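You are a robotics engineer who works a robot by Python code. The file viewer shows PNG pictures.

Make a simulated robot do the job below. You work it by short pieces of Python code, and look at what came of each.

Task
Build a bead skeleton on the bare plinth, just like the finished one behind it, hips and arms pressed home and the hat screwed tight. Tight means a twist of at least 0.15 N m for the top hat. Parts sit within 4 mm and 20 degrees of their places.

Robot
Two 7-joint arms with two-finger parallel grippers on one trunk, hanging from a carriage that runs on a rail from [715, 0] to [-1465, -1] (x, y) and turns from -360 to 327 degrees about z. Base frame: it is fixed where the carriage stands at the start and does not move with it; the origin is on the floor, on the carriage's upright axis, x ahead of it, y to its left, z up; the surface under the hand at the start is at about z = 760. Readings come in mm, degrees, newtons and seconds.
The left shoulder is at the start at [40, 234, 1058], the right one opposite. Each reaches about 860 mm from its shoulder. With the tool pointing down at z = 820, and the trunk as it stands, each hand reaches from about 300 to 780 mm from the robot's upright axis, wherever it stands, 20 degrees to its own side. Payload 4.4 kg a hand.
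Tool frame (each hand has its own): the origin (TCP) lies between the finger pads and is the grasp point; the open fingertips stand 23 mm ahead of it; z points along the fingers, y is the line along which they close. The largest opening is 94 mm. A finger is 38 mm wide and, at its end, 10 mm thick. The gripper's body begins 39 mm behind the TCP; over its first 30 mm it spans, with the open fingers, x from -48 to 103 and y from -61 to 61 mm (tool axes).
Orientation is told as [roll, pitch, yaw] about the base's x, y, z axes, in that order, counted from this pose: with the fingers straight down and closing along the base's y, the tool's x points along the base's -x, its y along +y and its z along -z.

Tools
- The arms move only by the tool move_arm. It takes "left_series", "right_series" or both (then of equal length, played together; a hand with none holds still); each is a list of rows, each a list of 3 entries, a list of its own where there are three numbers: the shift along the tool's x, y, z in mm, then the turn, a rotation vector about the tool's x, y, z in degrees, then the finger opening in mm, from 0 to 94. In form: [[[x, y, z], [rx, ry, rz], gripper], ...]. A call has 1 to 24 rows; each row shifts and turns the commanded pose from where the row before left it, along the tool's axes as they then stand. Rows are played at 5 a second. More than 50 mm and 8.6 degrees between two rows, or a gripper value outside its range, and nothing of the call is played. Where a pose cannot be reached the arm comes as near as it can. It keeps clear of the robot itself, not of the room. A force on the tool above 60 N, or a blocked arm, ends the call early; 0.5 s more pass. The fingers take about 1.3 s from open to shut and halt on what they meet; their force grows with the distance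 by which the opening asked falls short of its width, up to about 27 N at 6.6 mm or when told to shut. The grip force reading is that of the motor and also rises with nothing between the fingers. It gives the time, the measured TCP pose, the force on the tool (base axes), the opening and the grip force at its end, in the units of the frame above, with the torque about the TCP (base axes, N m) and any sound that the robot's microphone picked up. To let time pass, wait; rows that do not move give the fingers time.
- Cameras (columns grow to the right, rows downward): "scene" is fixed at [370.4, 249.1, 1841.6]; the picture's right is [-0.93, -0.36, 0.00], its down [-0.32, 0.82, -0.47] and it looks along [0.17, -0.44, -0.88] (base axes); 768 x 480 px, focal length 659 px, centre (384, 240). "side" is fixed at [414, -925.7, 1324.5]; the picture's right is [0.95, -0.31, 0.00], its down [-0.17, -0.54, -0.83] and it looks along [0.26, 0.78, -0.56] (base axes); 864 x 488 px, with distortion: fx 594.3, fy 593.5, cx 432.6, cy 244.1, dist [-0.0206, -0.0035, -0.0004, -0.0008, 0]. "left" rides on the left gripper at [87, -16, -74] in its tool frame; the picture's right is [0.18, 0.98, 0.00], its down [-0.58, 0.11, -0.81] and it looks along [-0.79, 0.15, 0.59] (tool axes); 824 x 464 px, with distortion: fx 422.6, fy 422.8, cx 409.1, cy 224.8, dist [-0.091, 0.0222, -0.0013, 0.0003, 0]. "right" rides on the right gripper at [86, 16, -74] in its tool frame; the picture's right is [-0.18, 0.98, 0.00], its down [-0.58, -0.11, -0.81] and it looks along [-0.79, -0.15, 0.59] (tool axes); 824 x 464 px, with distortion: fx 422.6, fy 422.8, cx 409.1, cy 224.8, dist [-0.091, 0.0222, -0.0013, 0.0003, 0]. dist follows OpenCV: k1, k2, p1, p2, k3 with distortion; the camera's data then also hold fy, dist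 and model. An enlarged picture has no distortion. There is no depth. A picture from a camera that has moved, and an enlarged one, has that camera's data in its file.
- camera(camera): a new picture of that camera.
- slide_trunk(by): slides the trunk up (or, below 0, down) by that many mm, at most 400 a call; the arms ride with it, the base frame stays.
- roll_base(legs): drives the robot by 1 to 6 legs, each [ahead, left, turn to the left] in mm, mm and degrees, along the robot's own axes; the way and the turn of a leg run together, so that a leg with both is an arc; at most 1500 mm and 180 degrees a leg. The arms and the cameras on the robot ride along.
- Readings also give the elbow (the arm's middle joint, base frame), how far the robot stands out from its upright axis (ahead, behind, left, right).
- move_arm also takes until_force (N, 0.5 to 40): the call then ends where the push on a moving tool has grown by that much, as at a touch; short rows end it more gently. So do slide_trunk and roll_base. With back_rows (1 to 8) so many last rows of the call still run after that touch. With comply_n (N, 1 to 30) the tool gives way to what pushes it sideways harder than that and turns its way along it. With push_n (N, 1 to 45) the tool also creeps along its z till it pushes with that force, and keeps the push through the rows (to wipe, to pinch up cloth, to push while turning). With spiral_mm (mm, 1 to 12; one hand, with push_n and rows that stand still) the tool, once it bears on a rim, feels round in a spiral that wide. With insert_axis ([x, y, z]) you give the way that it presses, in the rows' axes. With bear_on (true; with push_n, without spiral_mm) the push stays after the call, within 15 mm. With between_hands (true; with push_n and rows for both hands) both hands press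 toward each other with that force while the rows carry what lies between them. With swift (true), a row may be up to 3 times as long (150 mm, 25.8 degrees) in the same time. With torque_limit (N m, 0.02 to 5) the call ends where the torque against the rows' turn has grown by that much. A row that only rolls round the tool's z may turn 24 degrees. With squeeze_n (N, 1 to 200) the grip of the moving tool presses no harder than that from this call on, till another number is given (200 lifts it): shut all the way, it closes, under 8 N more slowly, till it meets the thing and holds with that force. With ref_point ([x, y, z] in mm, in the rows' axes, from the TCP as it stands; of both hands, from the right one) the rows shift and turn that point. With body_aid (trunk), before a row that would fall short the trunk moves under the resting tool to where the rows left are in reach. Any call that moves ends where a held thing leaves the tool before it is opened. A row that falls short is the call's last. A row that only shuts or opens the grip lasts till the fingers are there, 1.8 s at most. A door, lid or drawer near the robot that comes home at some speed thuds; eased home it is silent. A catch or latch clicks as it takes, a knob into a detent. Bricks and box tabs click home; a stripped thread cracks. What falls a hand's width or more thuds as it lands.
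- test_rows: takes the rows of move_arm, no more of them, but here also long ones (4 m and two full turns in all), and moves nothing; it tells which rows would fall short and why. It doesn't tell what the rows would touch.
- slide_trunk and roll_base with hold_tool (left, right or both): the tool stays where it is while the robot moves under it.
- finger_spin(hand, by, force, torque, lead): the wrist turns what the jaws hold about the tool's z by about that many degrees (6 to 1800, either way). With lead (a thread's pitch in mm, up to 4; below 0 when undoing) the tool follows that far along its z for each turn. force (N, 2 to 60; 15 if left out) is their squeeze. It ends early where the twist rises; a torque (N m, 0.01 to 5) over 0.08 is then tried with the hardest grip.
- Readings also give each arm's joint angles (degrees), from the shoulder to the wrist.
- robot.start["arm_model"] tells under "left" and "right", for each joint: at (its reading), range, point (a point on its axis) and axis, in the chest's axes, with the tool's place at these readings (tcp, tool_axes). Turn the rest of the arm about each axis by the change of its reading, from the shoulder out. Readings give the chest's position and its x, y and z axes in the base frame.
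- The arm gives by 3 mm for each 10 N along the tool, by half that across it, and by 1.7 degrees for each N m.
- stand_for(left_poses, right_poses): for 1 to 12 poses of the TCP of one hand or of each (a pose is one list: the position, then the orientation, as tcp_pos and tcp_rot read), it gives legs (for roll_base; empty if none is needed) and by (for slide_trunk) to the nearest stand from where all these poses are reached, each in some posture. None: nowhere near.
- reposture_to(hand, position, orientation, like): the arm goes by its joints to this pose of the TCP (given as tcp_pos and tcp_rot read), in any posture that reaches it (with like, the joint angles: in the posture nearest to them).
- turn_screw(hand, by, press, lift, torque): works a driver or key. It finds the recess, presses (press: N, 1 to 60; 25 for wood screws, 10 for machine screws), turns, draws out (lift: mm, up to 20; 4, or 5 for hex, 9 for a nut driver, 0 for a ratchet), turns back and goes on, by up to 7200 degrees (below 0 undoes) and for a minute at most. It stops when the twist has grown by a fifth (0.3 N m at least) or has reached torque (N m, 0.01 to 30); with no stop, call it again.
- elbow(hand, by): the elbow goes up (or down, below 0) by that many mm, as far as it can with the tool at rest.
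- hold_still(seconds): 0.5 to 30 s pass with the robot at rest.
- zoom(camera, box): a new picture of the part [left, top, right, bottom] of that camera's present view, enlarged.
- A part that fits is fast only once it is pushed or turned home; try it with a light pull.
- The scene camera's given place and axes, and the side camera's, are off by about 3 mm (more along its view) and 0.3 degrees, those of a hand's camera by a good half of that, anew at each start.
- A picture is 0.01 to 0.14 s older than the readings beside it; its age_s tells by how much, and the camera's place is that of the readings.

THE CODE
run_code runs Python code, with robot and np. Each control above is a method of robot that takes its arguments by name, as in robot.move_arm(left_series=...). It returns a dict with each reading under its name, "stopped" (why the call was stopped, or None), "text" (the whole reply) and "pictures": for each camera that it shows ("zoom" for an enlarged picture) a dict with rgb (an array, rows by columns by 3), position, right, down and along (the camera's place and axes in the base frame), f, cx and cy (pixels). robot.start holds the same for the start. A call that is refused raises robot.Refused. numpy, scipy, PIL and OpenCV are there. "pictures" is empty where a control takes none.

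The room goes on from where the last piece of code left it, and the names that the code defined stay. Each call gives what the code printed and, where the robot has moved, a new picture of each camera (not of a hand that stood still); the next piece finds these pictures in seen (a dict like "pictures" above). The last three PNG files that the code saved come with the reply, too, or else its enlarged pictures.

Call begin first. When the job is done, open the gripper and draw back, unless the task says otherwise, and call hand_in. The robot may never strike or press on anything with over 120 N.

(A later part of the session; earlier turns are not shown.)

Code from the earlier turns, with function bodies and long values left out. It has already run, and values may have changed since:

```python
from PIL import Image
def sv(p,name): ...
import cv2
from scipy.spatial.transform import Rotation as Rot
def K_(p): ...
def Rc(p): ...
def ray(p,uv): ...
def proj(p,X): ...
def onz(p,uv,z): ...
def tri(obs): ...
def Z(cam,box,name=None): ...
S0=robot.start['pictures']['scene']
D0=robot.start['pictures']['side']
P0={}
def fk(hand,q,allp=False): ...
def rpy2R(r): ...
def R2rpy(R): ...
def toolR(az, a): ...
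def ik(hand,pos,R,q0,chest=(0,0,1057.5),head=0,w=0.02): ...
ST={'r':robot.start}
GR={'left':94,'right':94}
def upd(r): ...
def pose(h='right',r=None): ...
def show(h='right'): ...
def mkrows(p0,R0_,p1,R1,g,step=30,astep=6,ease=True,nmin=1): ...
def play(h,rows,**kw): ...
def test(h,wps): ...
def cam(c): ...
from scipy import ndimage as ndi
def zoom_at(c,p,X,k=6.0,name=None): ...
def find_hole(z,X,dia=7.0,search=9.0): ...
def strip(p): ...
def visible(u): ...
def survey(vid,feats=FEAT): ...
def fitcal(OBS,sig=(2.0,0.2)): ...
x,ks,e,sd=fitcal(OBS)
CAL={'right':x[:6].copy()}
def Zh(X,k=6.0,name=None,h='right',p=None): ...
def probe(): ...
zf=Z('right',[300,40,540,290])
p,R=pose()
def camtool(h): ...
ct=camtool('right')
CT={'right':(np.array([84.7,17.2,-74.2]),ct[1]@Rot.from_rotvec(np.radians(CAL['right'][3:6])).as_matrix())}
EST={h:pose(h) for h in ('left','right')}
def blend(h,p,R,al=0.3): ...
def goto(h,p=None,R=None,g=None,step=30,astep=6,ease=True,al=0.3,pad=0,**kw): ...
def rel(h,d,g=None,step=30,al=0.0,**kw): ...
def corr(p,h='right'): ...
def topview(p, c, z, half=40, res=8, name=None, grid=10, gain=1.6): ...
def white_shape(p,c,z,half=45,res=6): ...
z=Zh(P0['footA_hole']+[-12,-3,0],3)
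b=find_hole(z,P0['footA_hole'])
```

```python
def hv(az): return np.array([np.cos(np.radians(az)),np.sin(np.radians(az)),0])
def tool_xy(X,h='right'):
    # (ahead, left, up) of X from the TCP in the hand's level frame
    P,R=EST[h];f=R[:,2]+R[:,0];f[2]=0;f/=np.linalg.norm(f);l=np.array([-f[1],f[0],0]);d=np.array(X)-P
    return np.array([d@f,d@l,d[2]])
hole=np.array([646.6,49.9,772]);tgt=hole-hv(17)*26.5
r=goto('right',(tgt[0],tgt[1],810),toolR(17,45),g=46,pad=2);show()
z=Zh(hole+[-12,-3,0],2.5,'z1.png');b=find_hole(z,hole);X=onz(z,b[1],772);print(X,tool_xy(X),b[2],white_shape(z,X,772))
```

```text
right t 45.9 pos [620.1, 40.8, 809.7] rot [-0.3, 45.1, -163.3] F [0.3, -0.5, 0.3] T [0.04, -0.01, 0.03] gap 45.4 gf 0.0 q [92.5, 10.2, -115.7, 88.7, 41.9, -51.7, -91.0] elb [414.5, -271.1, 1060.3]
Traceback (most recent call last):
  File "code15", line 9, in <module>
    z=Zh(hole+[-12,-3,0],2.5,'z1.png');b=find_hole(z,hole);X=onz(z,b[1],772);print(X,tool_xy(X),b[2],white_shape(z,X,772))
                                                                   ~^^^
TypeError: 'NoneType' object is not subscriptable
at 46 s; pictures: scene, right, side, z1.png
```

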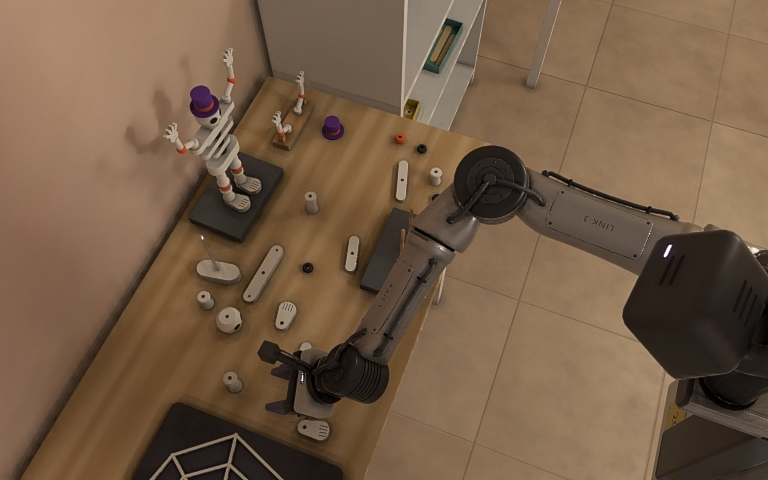

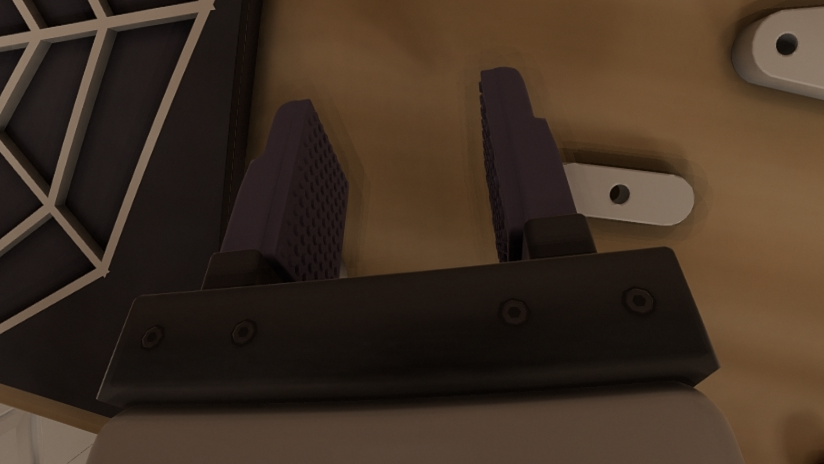

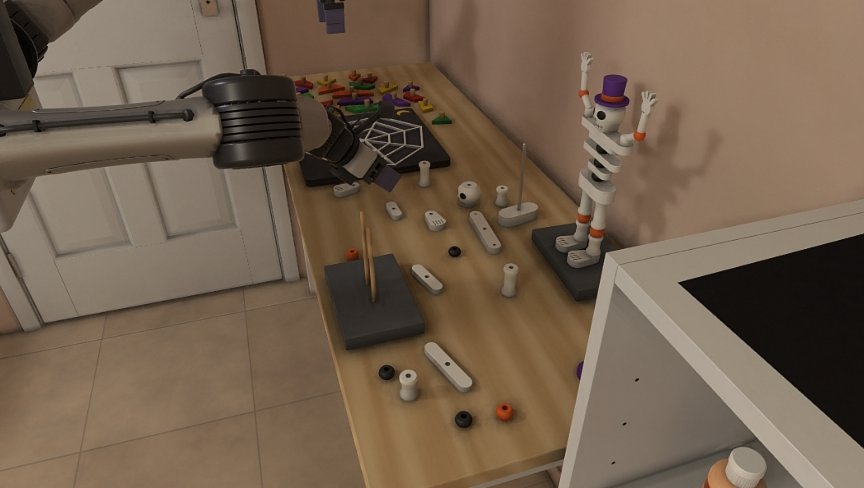

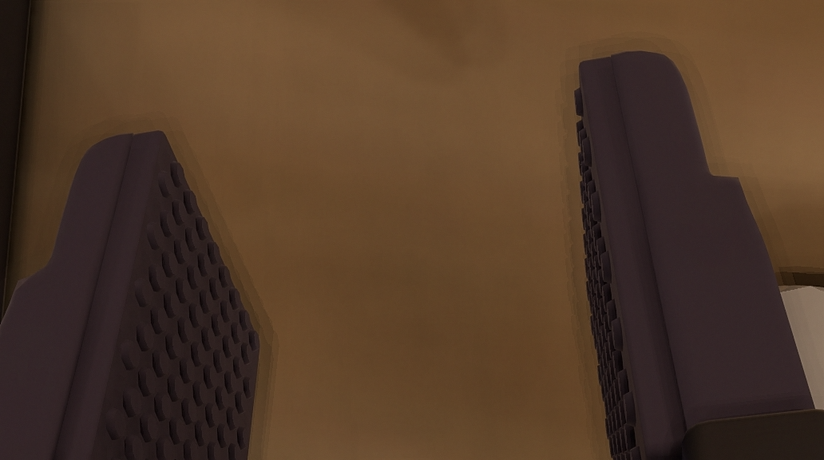

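```python
print(ST['r']['text'])
s1=Z('scene',[240,330,400,450],'z1.png');d1=Z('side',[290,110,450,220],'z2.png')
print(EST['right'])
print(mkrows(np.array([614.8,38,879.7]),toolR(15,45),np.array([tgt[0],tgt[1],810]),toolR(17,45),46))
```

```text
time: 45.9
left_tcp_pos: [612.6, 424.0, 1004.6]
left_tcp_rot: [-0.1, -0.1, 0.1]
left_wrist_force: [0.7, -0.8, -0.1]
left_mean force: [0.33, -0.07, 0.15]
left_torque: [-0.01, 0.01, 0.03]
left_finger_gap: 93.8
left_grasp_force: 0.1
left_joint angles: [115.5, 47.3, -117.6, 68.8, 108.8, -88.7, 17.2]
left_elbow: [295.8, 489.8, 1163.8]
right_tcp_pos: [620.1, 40.8, 809.7]
right_tcp_rot: [-0.3, 45.1, -163.3]
right_wrist_force: [0.3, -0.5, 0.3]
right_mean force: [0.07, -0.14, 0.17]
right_torque: [0.04, -0.01, 0.03]
right_finger_gap: 45.4
right_grasp_force: 0.0
right_joint angles: [92.5, 10.2, -115.7, 88.7, 41.9, -51.7, -91.0]
right_elbow: [414.5, -271.1, 1060.3]
right joints allow a turn about the tool's z of: [300.0, -110.0]
trunk travel left (down, up): [-275.0, 495.0]
robot x, y, heading: [1.8, 0.1, 0.3]
stands out: [662.0, 94.0, 569.0, 347.0]
chest position: [0.4, 0.9, 1059.7]
chest axes: [[1.0, 0.0, 0.0], [0.0, 1.0, -0.0001], [0.0, 0.0001, 1.0]]
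(array([620.91,  41.75, 809.91]), array([[ 0.68,  0.29,  0.68],
       [ 0.2 , -0.96,  0.21],
       [ 0.71, -0.  , -0.71]]))
[[[-7.352433732215751, -0.38987250599391143, 9.076013817351715], [0.23570226039551648, 0.0, -0.2357022603955165], 46.0], [[-14.701688951093324, -0.7655510359640942, 18.15520614804161], [0.471404520791033, 0.0, -0.4714045207910331], 46.0], [[-14.695507363108124, -0.7370858320324662, 18.16138773602681], [0.471404520791033, 0.0, -0.4714045207910331], 46.0], [[-7.344780193742041, -0.3542604192390502, 9.083667355825419], [0.23570226039551642, 0.0, -0.2357022603955165], 46.0]]
at 46 s; pictures: z1.png, z2.png
```

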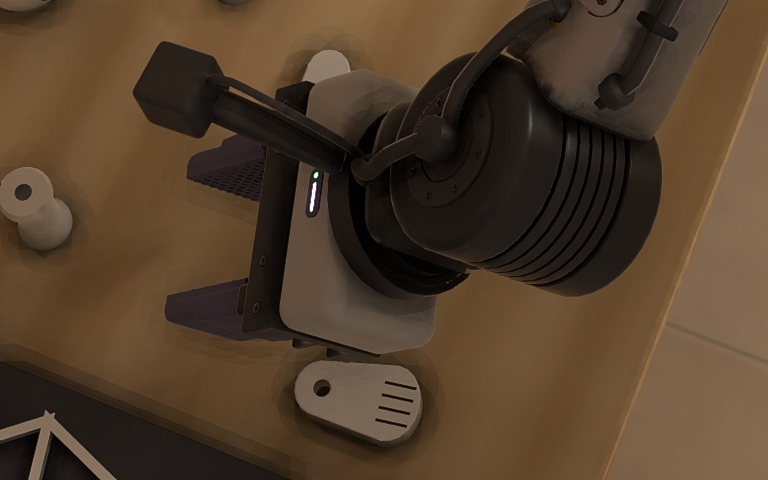

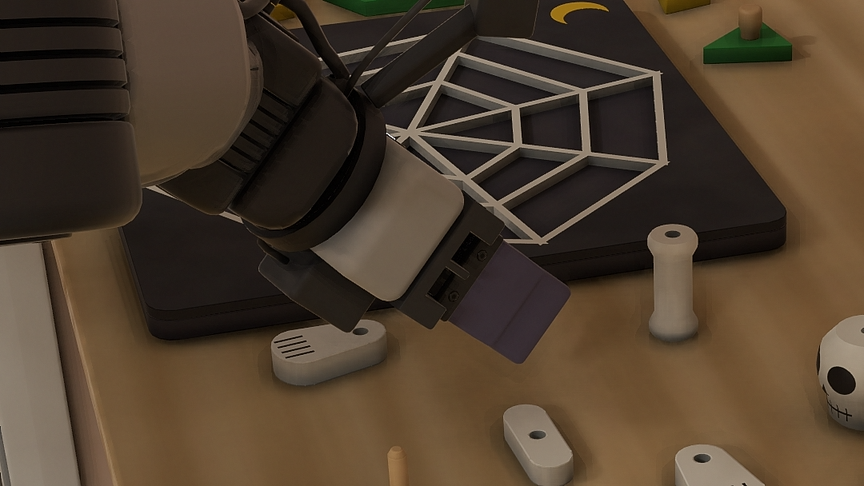

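```python
r=rel('right',(0,0,60),step=15)
X,e=tri([(s1,(321,387)),(d1,(361,331))]);print(X,e)
hole=X+[-3,0,-2]
t=hole-hv(10)*30
r=goto('right',(t[0],t[1],870),toolR(10,45),g=60,step=20,pad=2);show()
z=Zh(hole+[-12,-3,0],3);b=find_hole(z,hole);hole=onz(z,b[1],772);print(hole,b[2])
topview(z,hole+[-12,-3,0],772,40,8,'z1.png');print(white_shape(z,hole,772))
```

```text
[577.88  76.64 774.08] [3.61, 3.61]
right t 49.1 pos [545.6, 70.8, 871.1] rot [0.1, 45.4, -169.9] F [-0.7, -0.4, -0.1] T [-0.03, 0.02, -0.02] gap 59.4 gf 0.2 q [99.5, 7.1, -112.5, 102.0, 46.3, -68.9, -78.7] elb [410.6, -250.6, 1106.1]
[574.33  78.67 772.  ] 7.30819305506257
(array([558.69,  76.11]), np.float64(9.209611032353992), (np.float64(-23.814361522534597), np.float64(26.736989401440628)), (np.float64(-15.021020280936234), np.float64(14.92561628541463)))
at 49 s; pictures: scene, right, side, z1.png
```

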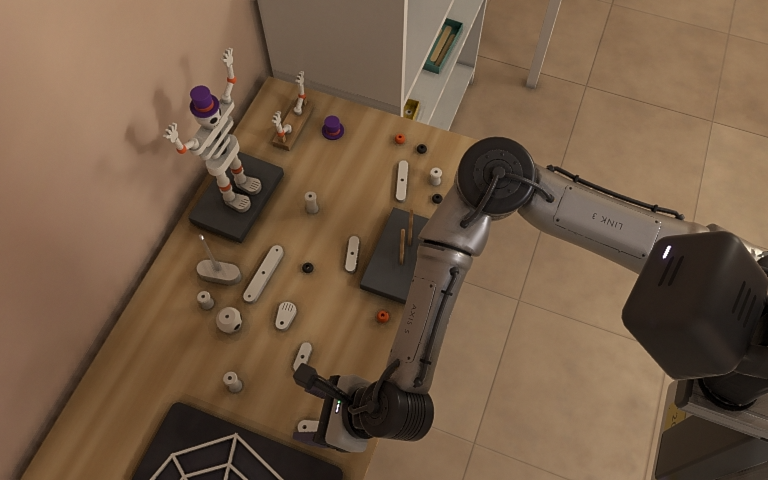

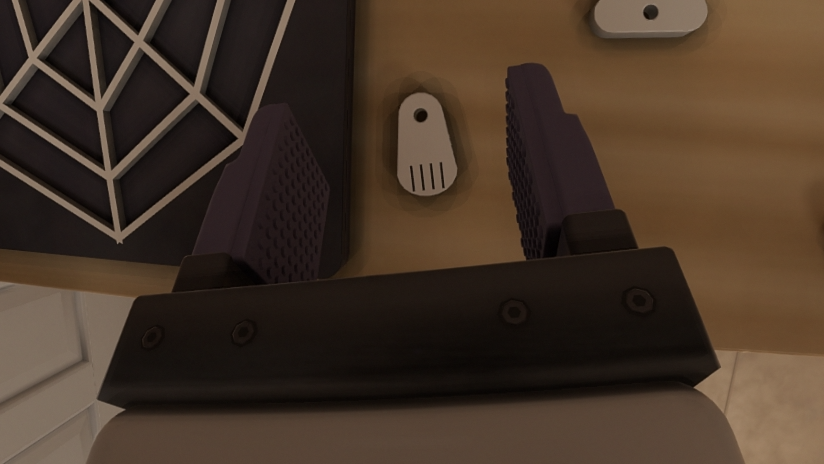

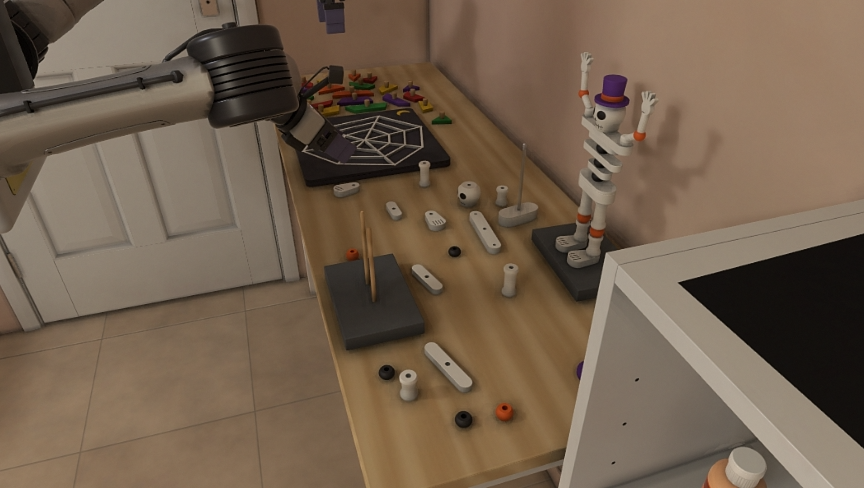

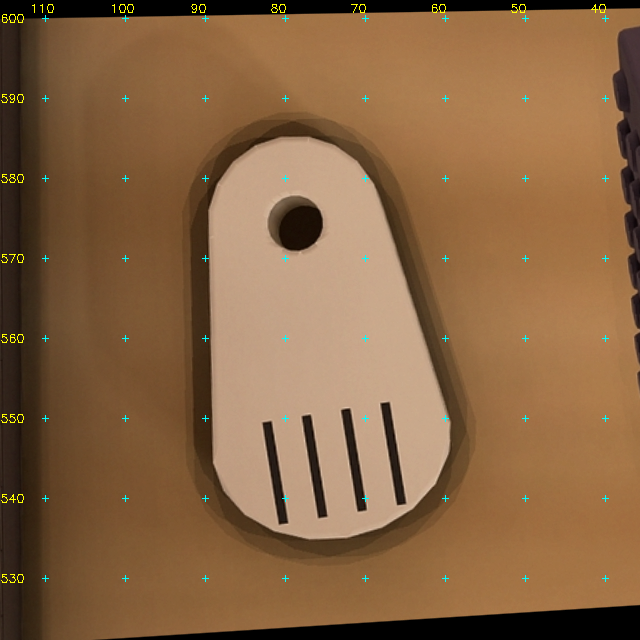

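```python
tgt=hole-hv(9.2)*26.5
r=goto('right',(tgt[0],tgt[1],860),toolR(9.2,45),g=42,step=10)
r=goto('right',(tgt[0],tgt[1],808),step=5,until_force=4);show()
z=Zh(hole+[-12,-3,0],2.5,'z1.png');b=find_hole(z,hole);X=onz(z,b[1],772);print(X,tool_xy(X),b[2],white_shape(z,X,772))
```

```text
right t 52.9 pos [550.6, 74.8, 807.8] rot [0.2, 45.0, -170.6] F [-0.2, 0.1, -0.5] T [0.05, 0.02, 0.02] gap 42.5 gf 0.0 q [93.2, 4.6, -116.5, 97.4, 40.1, -67.0, -75.2] elb [415.2, -235.7, 1068.2]
[574.46  78.14 772.  ] [ 25.81  -0.55 -35.94] 7.336142613929127 (array([577.13,  78.48]), np.float64(98.70351149261928), (np.float64(-51.12790020786048), np.float64(51.264673608496125)), (np.float64(-48.50673794892863), np.float64(53.88583586742791)))
at 53 s; pictures: scene, right, side, z1.png
```

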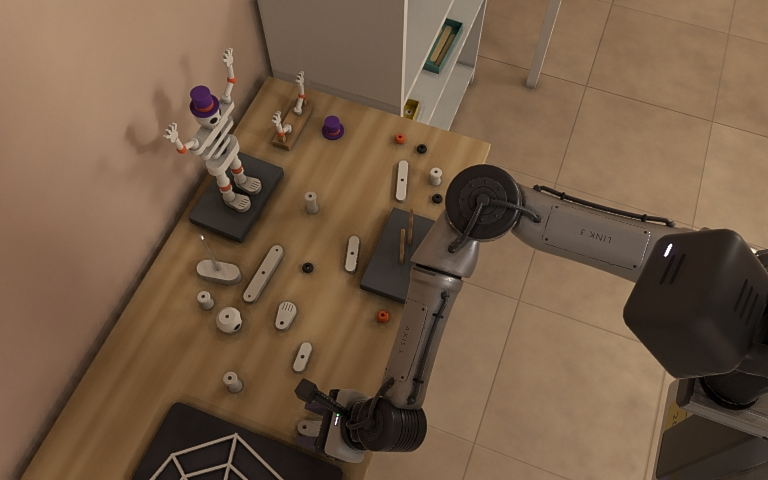

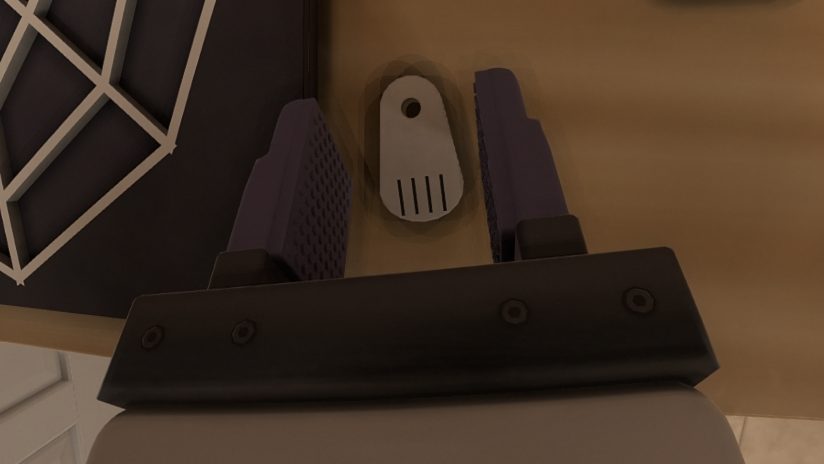

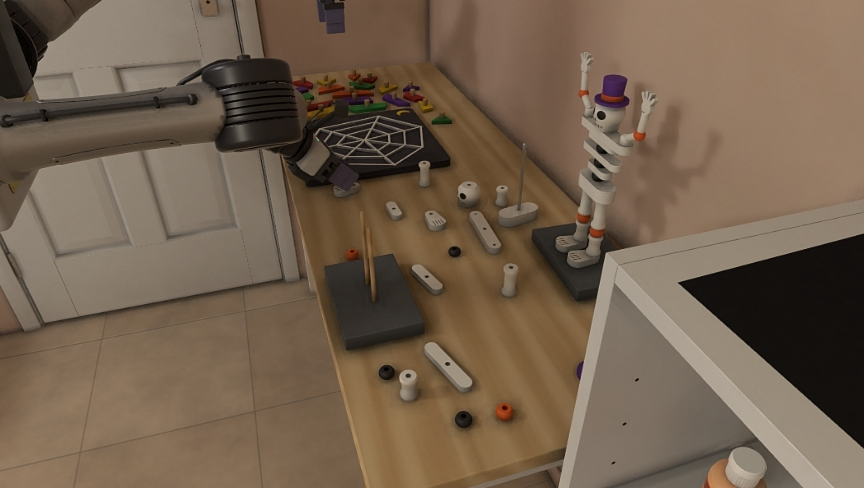

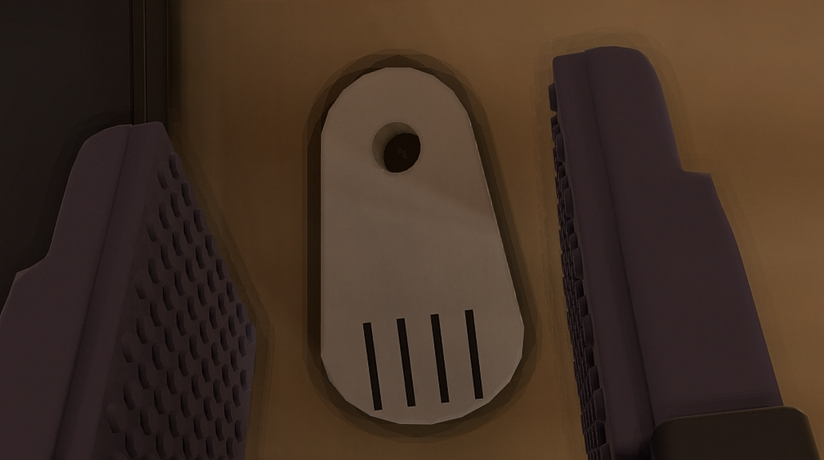

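```python
r=rel('right',-1.5*hv(9.2)+[0,-0.4,-10],step=4,until_force=3)
r=rel('right',(0,0,-18),step=1.5,until_force=2.5,ease=False);show();print(r['text'][:300])
```

```text
STOPPED: stopped in row 8 (right hand): the force on the tool changed by as much as was asked; the commanded pose now lies on the row's line, as far along as the tool got
right t 56.3 pos [546.8, 73.7, 790.3] rot [0.2, 45.0, -170.6] F [0.2, 0.4, 0.2] T [0.01, 0.04, 0.0] gap 42.5 gf 0.1 q [91.3, 4.2, -117.4, 96.7, 38.1, -66.8, -74.2] elb [414.6, -233.1, 1054.9]
time: 56.3
left_tcp_pos: [612.5, 424.1, 1004.6]
left_tcp_rot: [-0.1, -0.1, 0.1]
left_wrist_force: [-0.3, 0.5, 0.5]
left_torque: [-0.02, -0.01, -0.02]
left_finger_gap: 93.8
left_grasp_force: 0.0
left_joint angles: [115.4, 47.4, -117.6, 68.9, 108.7, -88.5, 17.2]
left_elbow: [294.6, 490.8, 1166.1]
righ
at 56 s; pictures: scene, right, side
```

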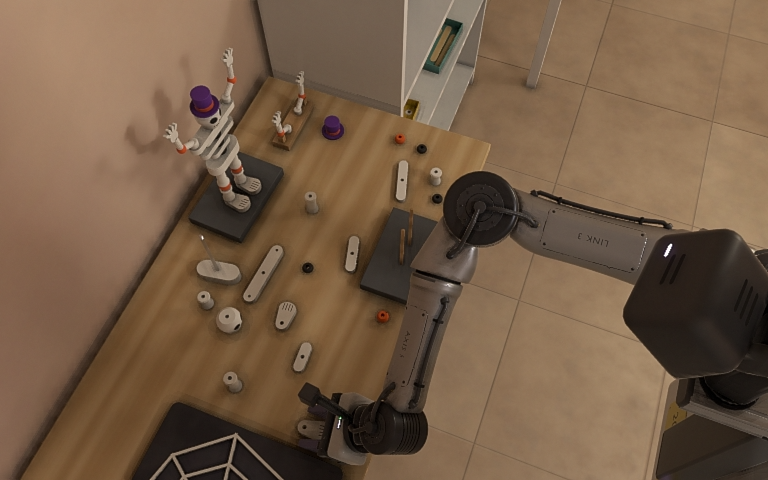

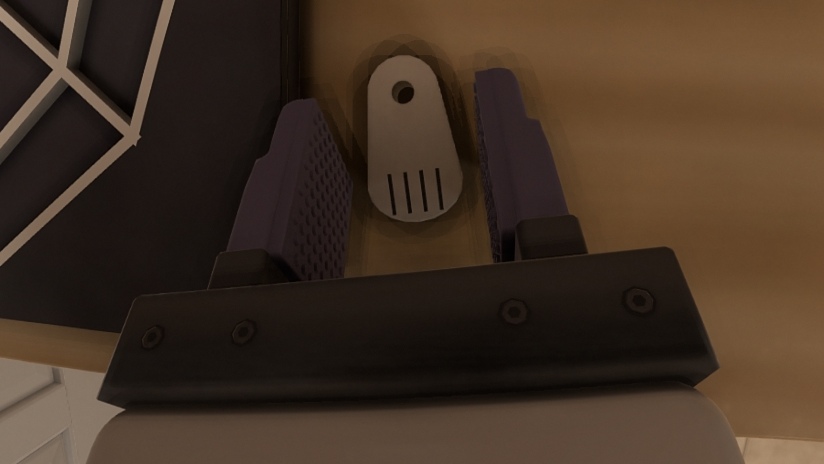

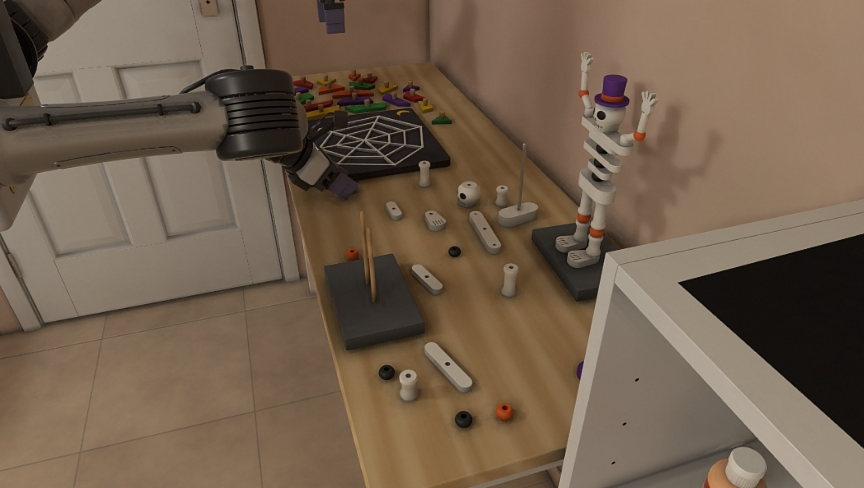

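```python
def grip(h,g,n=2,**kw):
    GR[h]=g;return upd(robot.move_arm(**{h+'_series':[[[0,0,0],[0,0,0],float(g)]]*n},**kw))
EST['right']=(np.array([547.2,73.9,789.6]),EST['right'][1])
r=rel('right',(0,0,1))
z=Zh(hole,4);b=find_hole(z,hole);print(b,tool_xy(onz(z,b[1],773)))
r=grip('right',0);show()
z=Zh(hole,4);b=find_hole(z,hole);print(b,tool_xy(onz(z,b[1],773)))
r=rel('right',(0,0,30),step=8);show()
z=Zh(hole+[-12,0,30],2.5,'z1.png');b=find_hole(z,hole+[0,0,30]);print(b,tool_xy(onz(z,b[1],803)))
zoom_at('side',D0,EST['right'][0],6,'z2.png')
```

```text
(np.float64(0.8430379572918106), array([414.53, 224.86]), np.float64(7.307531606250153)) [ 28.17   0.04 -17.6 ]
right t 57.7 pos [546.3, 72.9, 790.1] rot [0.2, 45.0, -170.6] F [0.2, -0.5, 0.2] T [0.0, 0.01, -0.01] gap 29.2 gf 26.9 q [91.4, 4.4, -117.4, 96.8, 38.2, -66.8, -74.3] elb [414.7, -236.9, 1054.5]
(np.float64(1.0114963927780014), array([416.35, 222.97]), np.float64(7.398890839471421)) [ 28.29  -0.12 -17.6 ]
right t 59.1 pos [547.8, 74.3, 819.9] rot [0.2, 45.0, -170.6] F [-0.5, 0.1, 0.0] T [0.01, 0.01, -0.02] gap 29.2 gf 26.4 q [94.1, 5.0, -115.6, 98.4, 41.2, -67.7, -75.9] elb [416.7, -240.5, 1071.2]
(np.float64(1.0530644811146608), array([417.62, 130.42]), np.float64(7.2718546497285255)) [ 28.34  -0.1  -17.6 ]
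at 59 s; pictures: scene, right, side, z1.png, z2.png
```

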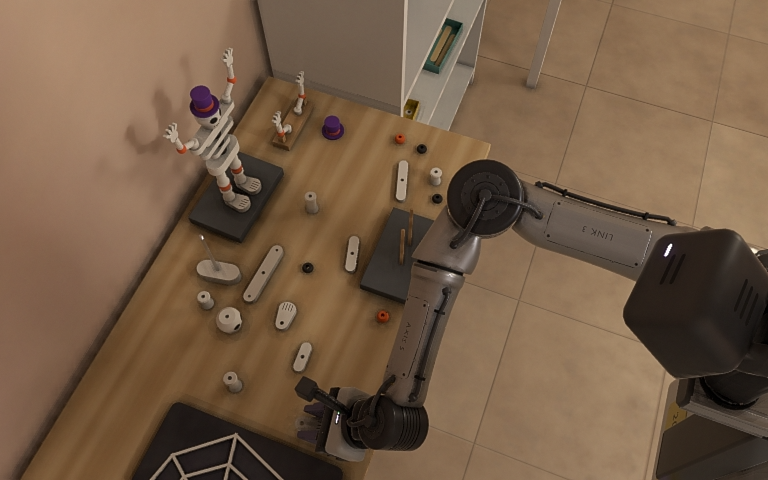

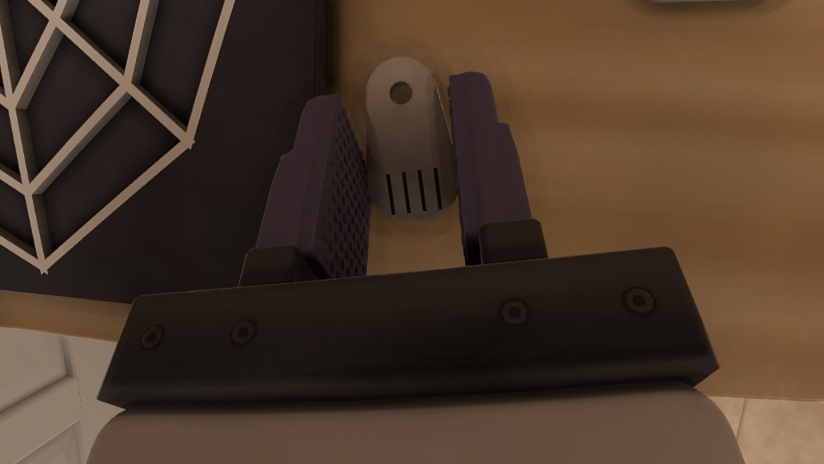

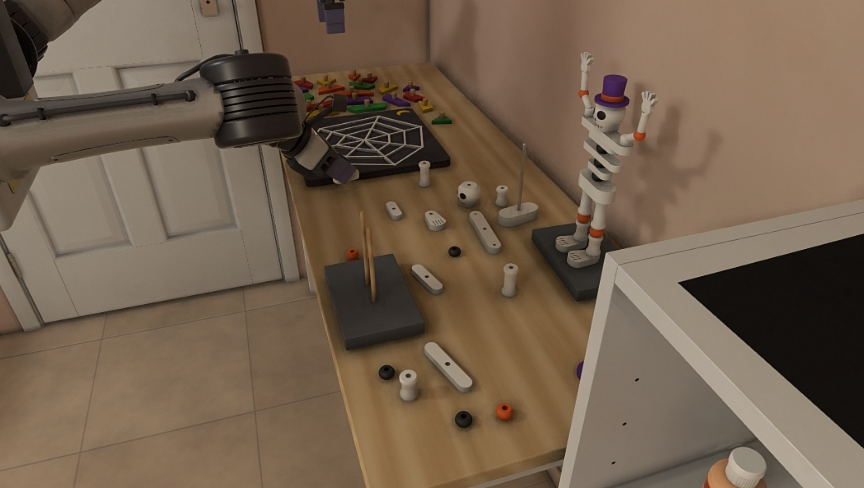

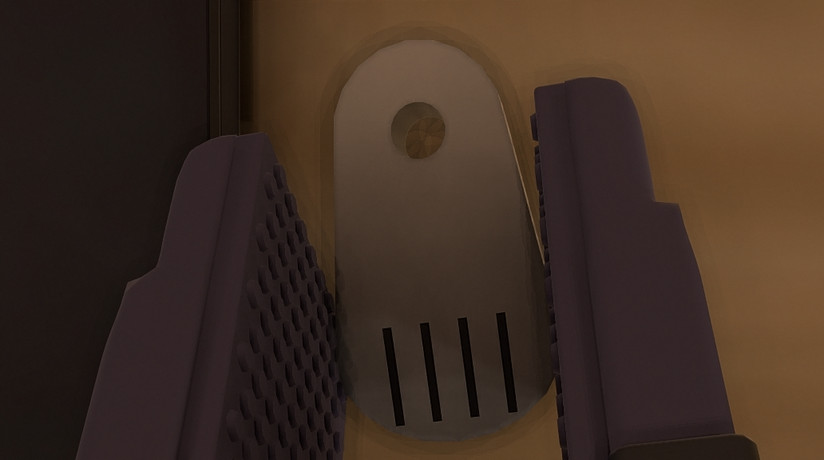

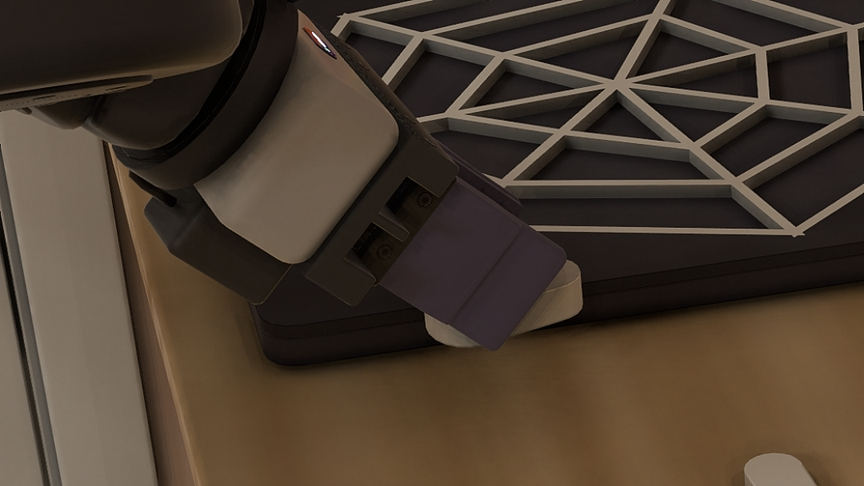

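```python
print(test('right',[((547,74,965),toolR(9.2,45)),((480,-245.5,965),toolR(0,45)),((502,-245.5,815),toolR(0,45))]))
r=goto('right',(547,74,965));r=goto('right',(478,-250,965),toolR(0,45));r=goto('right',(478,-250,952),step=6,pad=2);show()
RL=np.array([530,-245.7,907.]);RR=np.array([530,-287.5,907.])
z=Zh((RL+RR)/2+[-10,0,0],1.8);topview(z,(RL+RR)/2+[-10,0,0],907,40,10,'z1.png')
zoom_at('side',D0,(RL+RR)/2+[-15,0,0],6,'z2.png')
```

```text
every row is in reach
right t 64.9 pos [477.9, -249.9, 953.7] rot [-0.2, 44.9, 179.8] F [-0.5, 0.3, 0.2] T [-0.02, 0.0, -0.02] gap 29.2 gf 27.3 q [114.3, 60.0, -117.0, 136.0, 48.1, -69.0, -93.1] elb [238.3, -543.8, 1134.2]
at 65 s; pictures: scene, right, side, z1.png, z2.png
```

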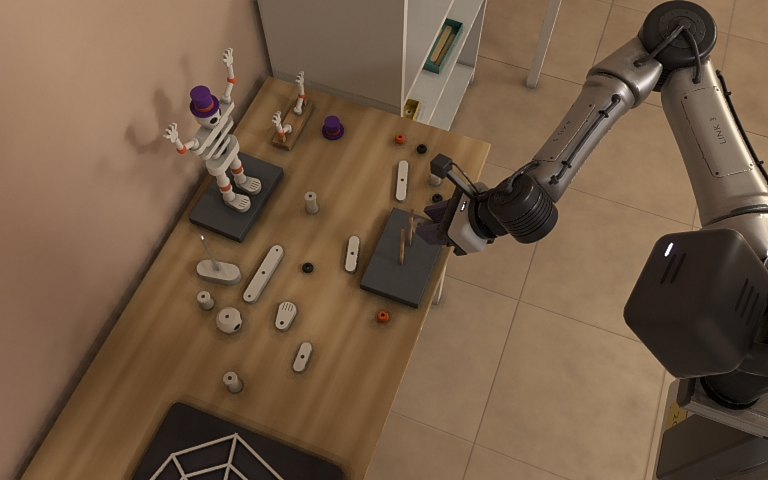

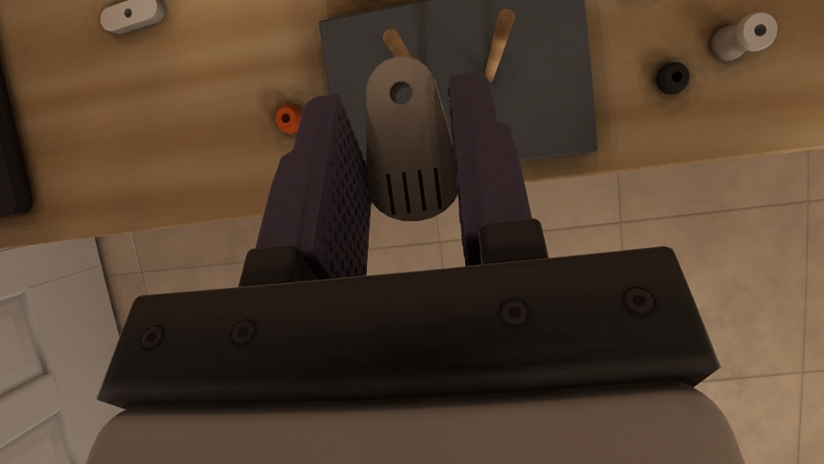

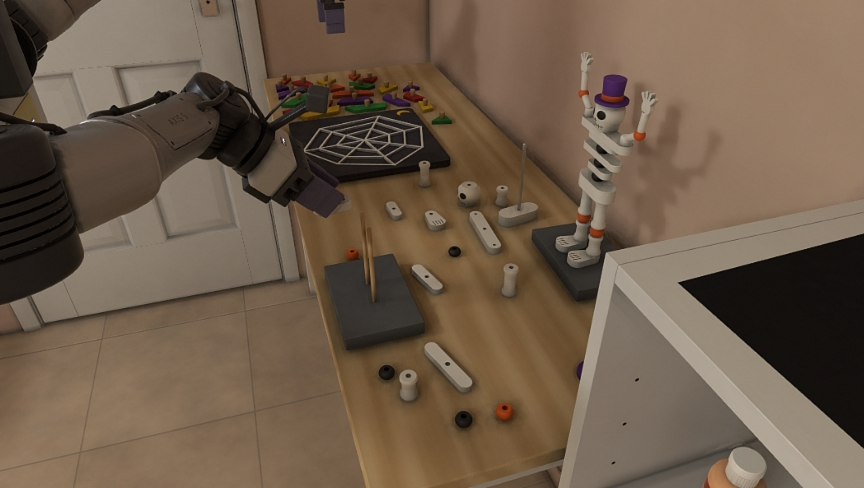

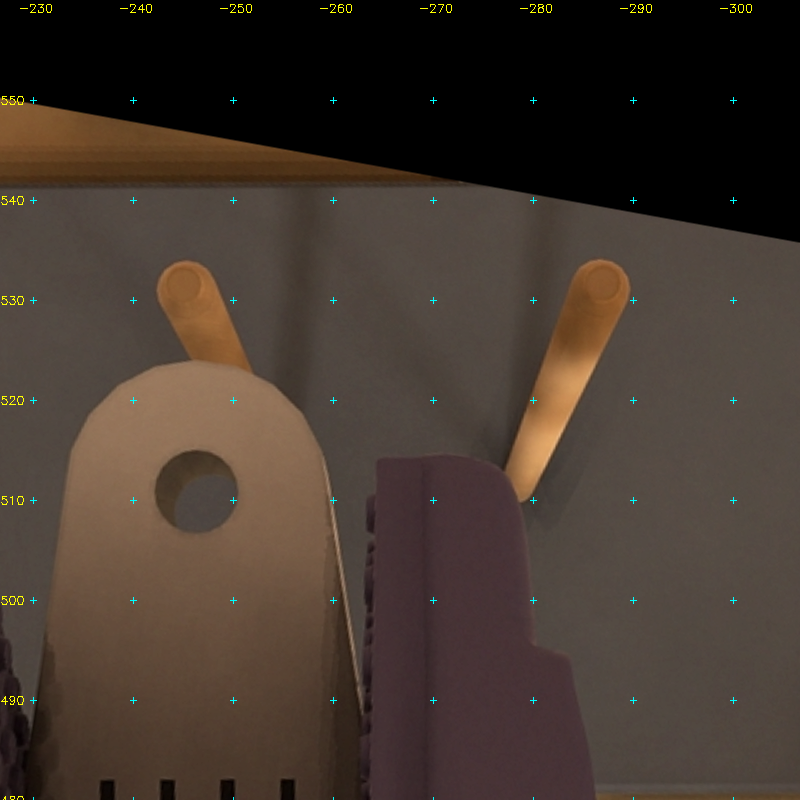

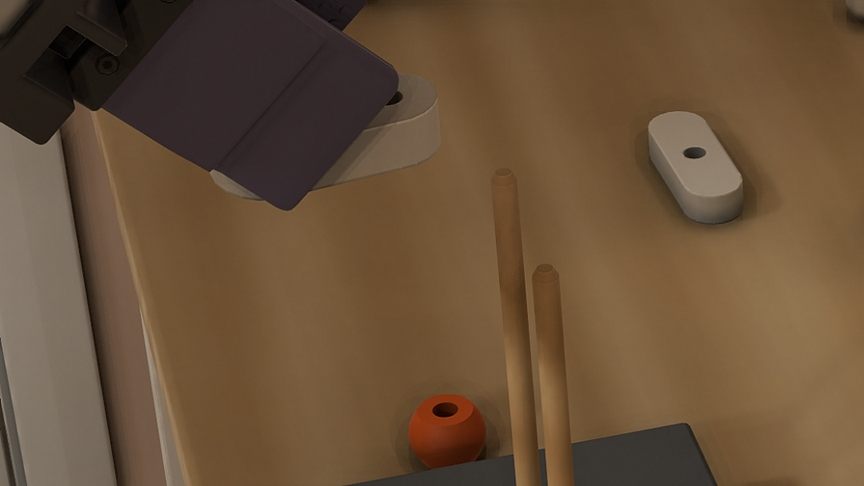

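```python
RL=np.array([531.5,-245.1,907.]);RR=np.array([531.7,-287.0,907.])
def from_hand(v,h='right'):
    P,R=EST[h];f=R[:,2]+R[:,0];f[2]=0;f/=np.linalg.norm(f);l=np.array([-f[1],f[0],0])
    return P+f*v[0]+l*v[1]+[0,0,v[2]]
def mark(z,pts,name,gain=2.0):
    o=np.clip(z['rgb']*gain,0,255).astype(np.uint8)
    for X,dia,col in pts:
        a=np.linspace(0,2*np.pi,24,endpoint=False)
        for u in proj(z,np.array(X)+np.c_[np.cos(a),np.sin(a),0*a]*dia/2): cv2.circle(o,(int(round(u[0])),int(round(u[1]))),1,col,-1)
    Image.fromarray(o).save(name)
HH=np.array([28.3,-0.1,-17.3])
d=RL-from_hand(HH);print(d)
r=rel('right',(d[0],d[1],0),step=8)
r=rel('right',(0,0,907+3+30.6-EST['right'][0][2]),step=3,until_force=2.5);show()
H=from_hand(HH)
z=Zh(H,6);mark(z,[(H,7,(0,255,0)),(H-[0,0,13],7,(0,255,255)),(RL,3.4,(255,0,0))],'z1.png')
zoom_at('side',D0,RL+[-5,0,10],6,'z2.png')
```

```text
[ 25.23   4.99 -28.21]
right t 67.5 pos [502.4, -244.2, 941.7] rot [-0.2, 44.9, 179.8] F [-0.6, -0.5, -0.7] T [-0.03, -0.01, 0.0] gap 29.2 gf 27.2 q [113.3, 56.7, -118.4, 131.2, 47.1, -66.1, -92.7] elb [253.7, -532.4, 1135.8]
at 68 s; pictures: scene, right, side, z1.png, z2.png
```

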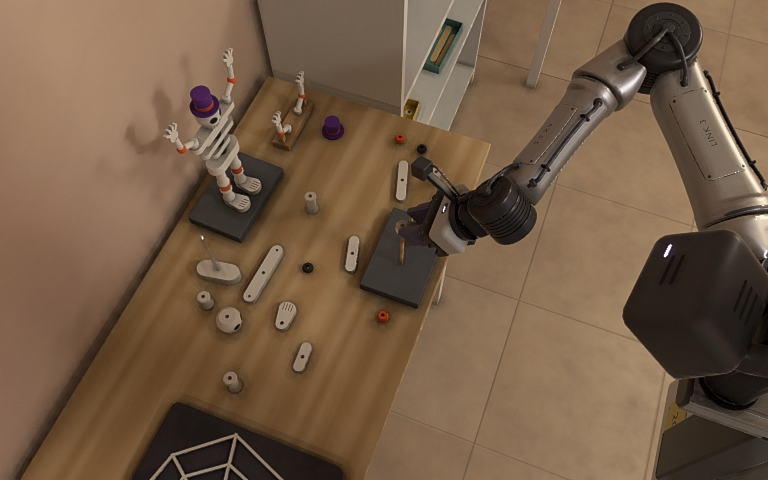

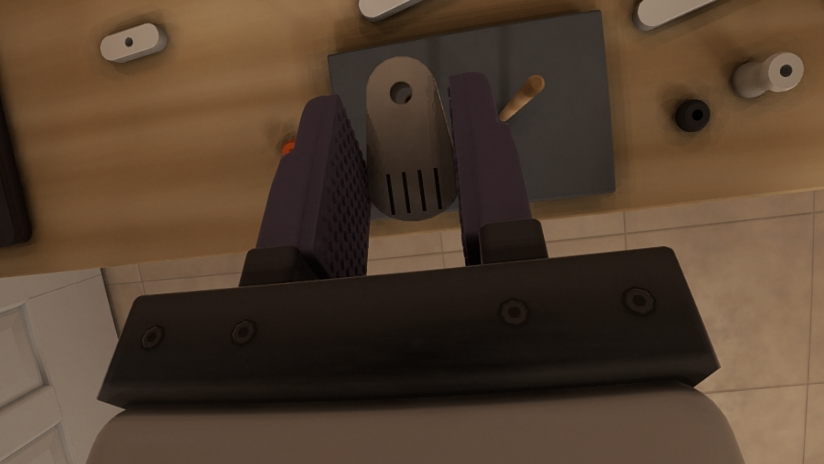

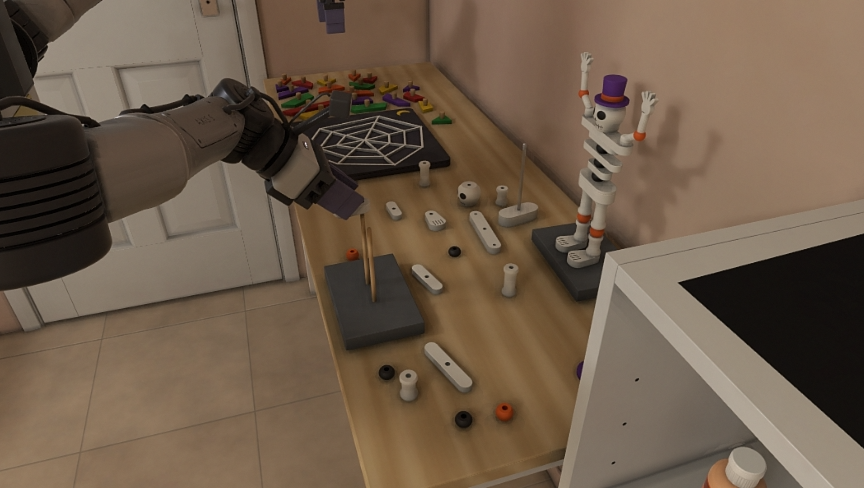

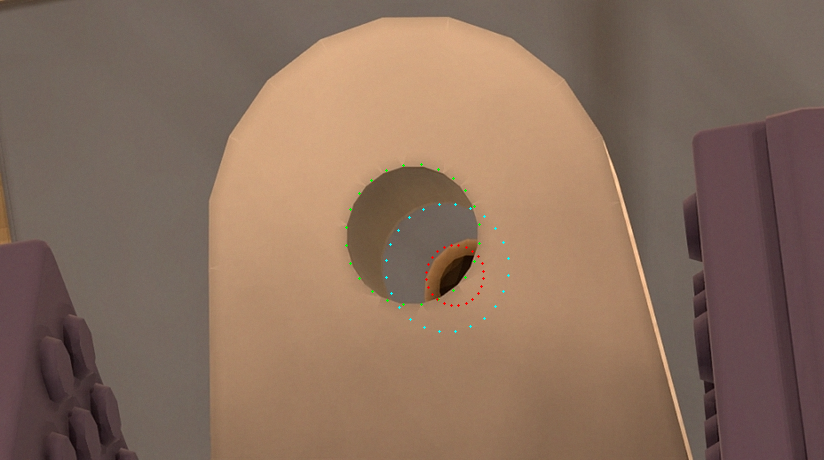

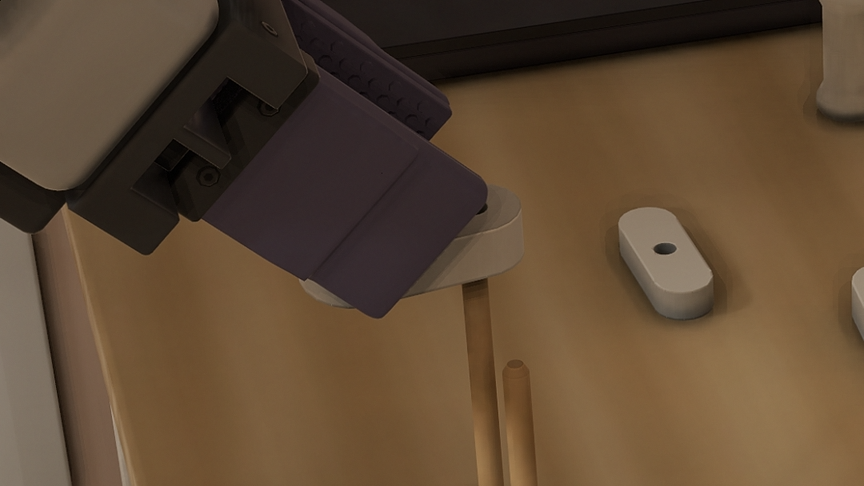

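```python
r=rel('right',(-0.5,-0.8,0))
r=rel('right',(0,0,-20),step=1.5,until_force=3,ease=False,pad=2);show();print(r.get('right_mean force'))
H=from_hand(HH)
z=Zh(H,6);mark(z,[(H,7,(0,255,0)),([H[0],H[1],907],3.4,(255,0,0))],'z1.png')
```

```text
STOPPED: stopped in row 8 (right hand): the force on the tool changed by as much as was asked; the commanded pose now lies on the row's line, as far along as the tool got
right t 70.1 pos [503.5, -245.2, 931.6] rot [-0.2, 44.9, 179.8] F [-0.6, 0.0, 0.8] T [0.03, 0.0, -0.03] gap 29.2 gf 27.5 q [111.9, 56.7, -118.8, 131.2, 45.3, -65.9, -91.9] elb [261.3, -533.4, 1131.5]
None
at 70 s; pictures: scene, right, side, z1.png
```

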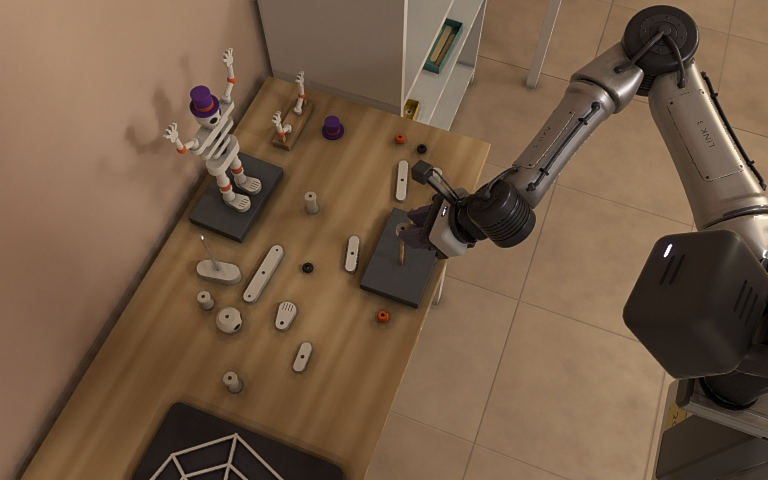

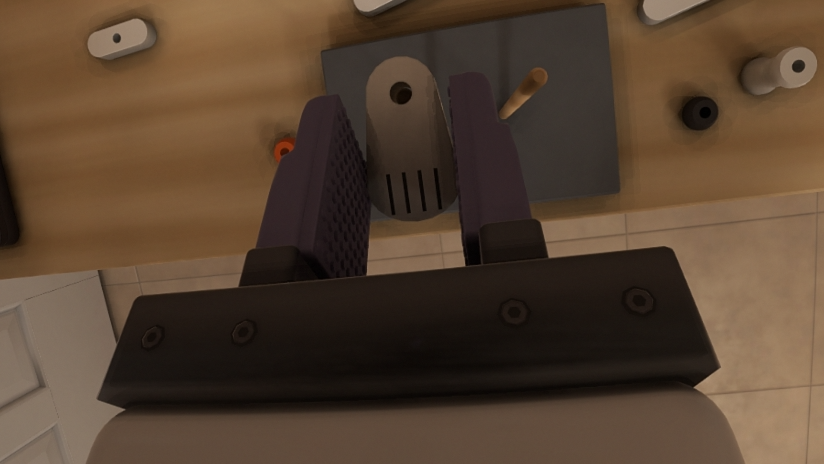

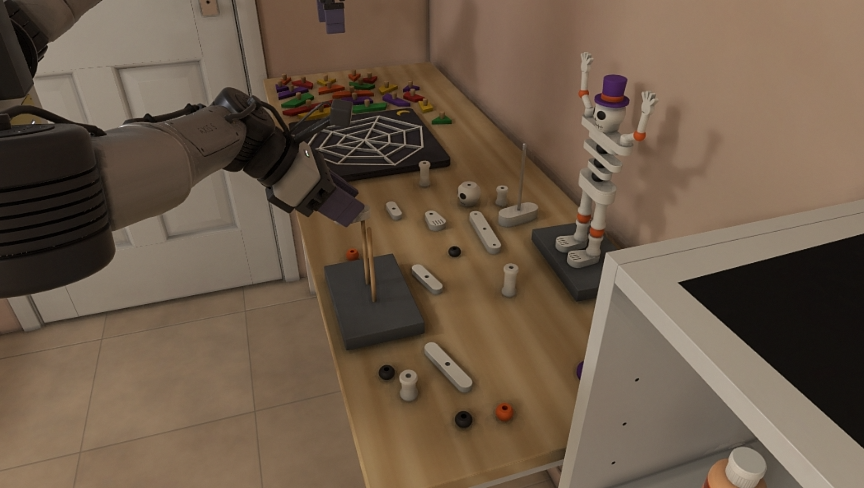

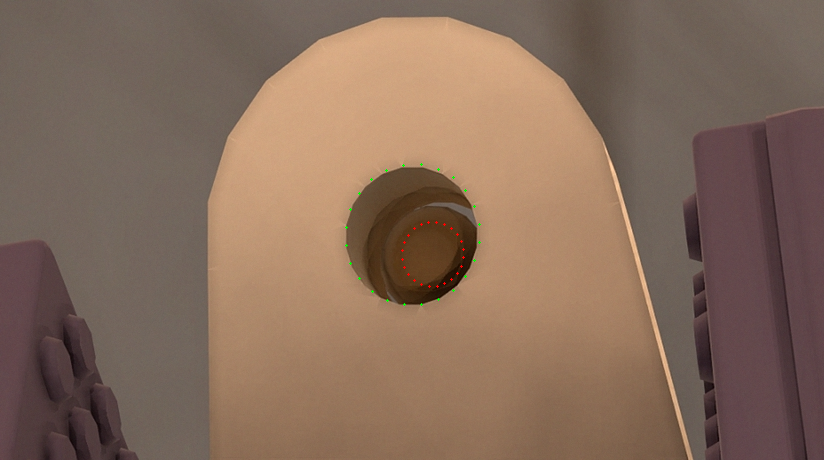

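```python
def goto(h,p=None,R=None,g=None,step=30,astep=6,ease=True,al=0.3,pad=0,**kw):
    p0,Ra=EST[h]
    if g is not None: GR[h]=g
    p=p0 if p is None else np.array(p,float); R=Ra if R is None else R
    rows=mkrows(p0,Ra,p,R,GR[h],step,astep,ease)+[[[0,0,0],[0,0,0],float(GR[h])]]*pad
    r=play(h,rows,**kw)
    if r.get('stopped'):
        pm,Rm=pose(h);d=p-p0;L=np.linalg.norm(d)
        q=p0+d*((pm-p0)@d)/L**2 if L>0.1 else pm
        EST[h]=(q if np.linalg.norm(q-pm)<3.5 else pm,Rm if np.abs(R-Ra).max()>1e-3 else Ra)
    else: blend(h,p,R,al)
    return r
def upd(r):
    ST['r']=r
    if r.get('stopped'): print('STOPPED:',r['stopped'][:95])
    for ln in r['text'].split('\n'):
        l=ln.lower()
        if any(w in l for w in ('sound','heard','click','thud','short','crack','microphone','slid','left the')): print('  !!',ln)
    return r
def force(h='right',s=0.6):
    r=upd(robot.hold_still(seconds=s));return np.array(r.get(h+'_mean force',r[h+'_wrist_force']))
EST['right']=(np.array([502.8,-245.8,931.0]),EST['right'][1])
r=rel('right',(0,0.4,0));print(force())
for i in range(3):
    r=rel('right',(0,0,-10),step=2,until_force=5,ease=False);F=force();print(EST['right'][0],pose()[0],F)
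    if r['stopped']:break
H=from_hand(HH)
z=Zh(H,5);mark(z,[(H,7,(0,255,0)),([H[0],H[1],907],3.4,(255,0,0))],'z1.png')
```

```text
[-0.31 -0.03 -0.36]
[ 502.8 -245.4  921. ] [ 502.4 -244.   919.4] [-0.04  0.05 -0.3 ]
[ 502.8 -245.4  911. ] [ 502.5 -244.6  909.9] [ 0.2   0.19 -0.15]
[ 502.8 -245.4  901. ] [ 503.7 -244.7  900.4] [ 0.03  0.21 -0.17]
at 77 s; pictures: scene, right, side, z1.png
```

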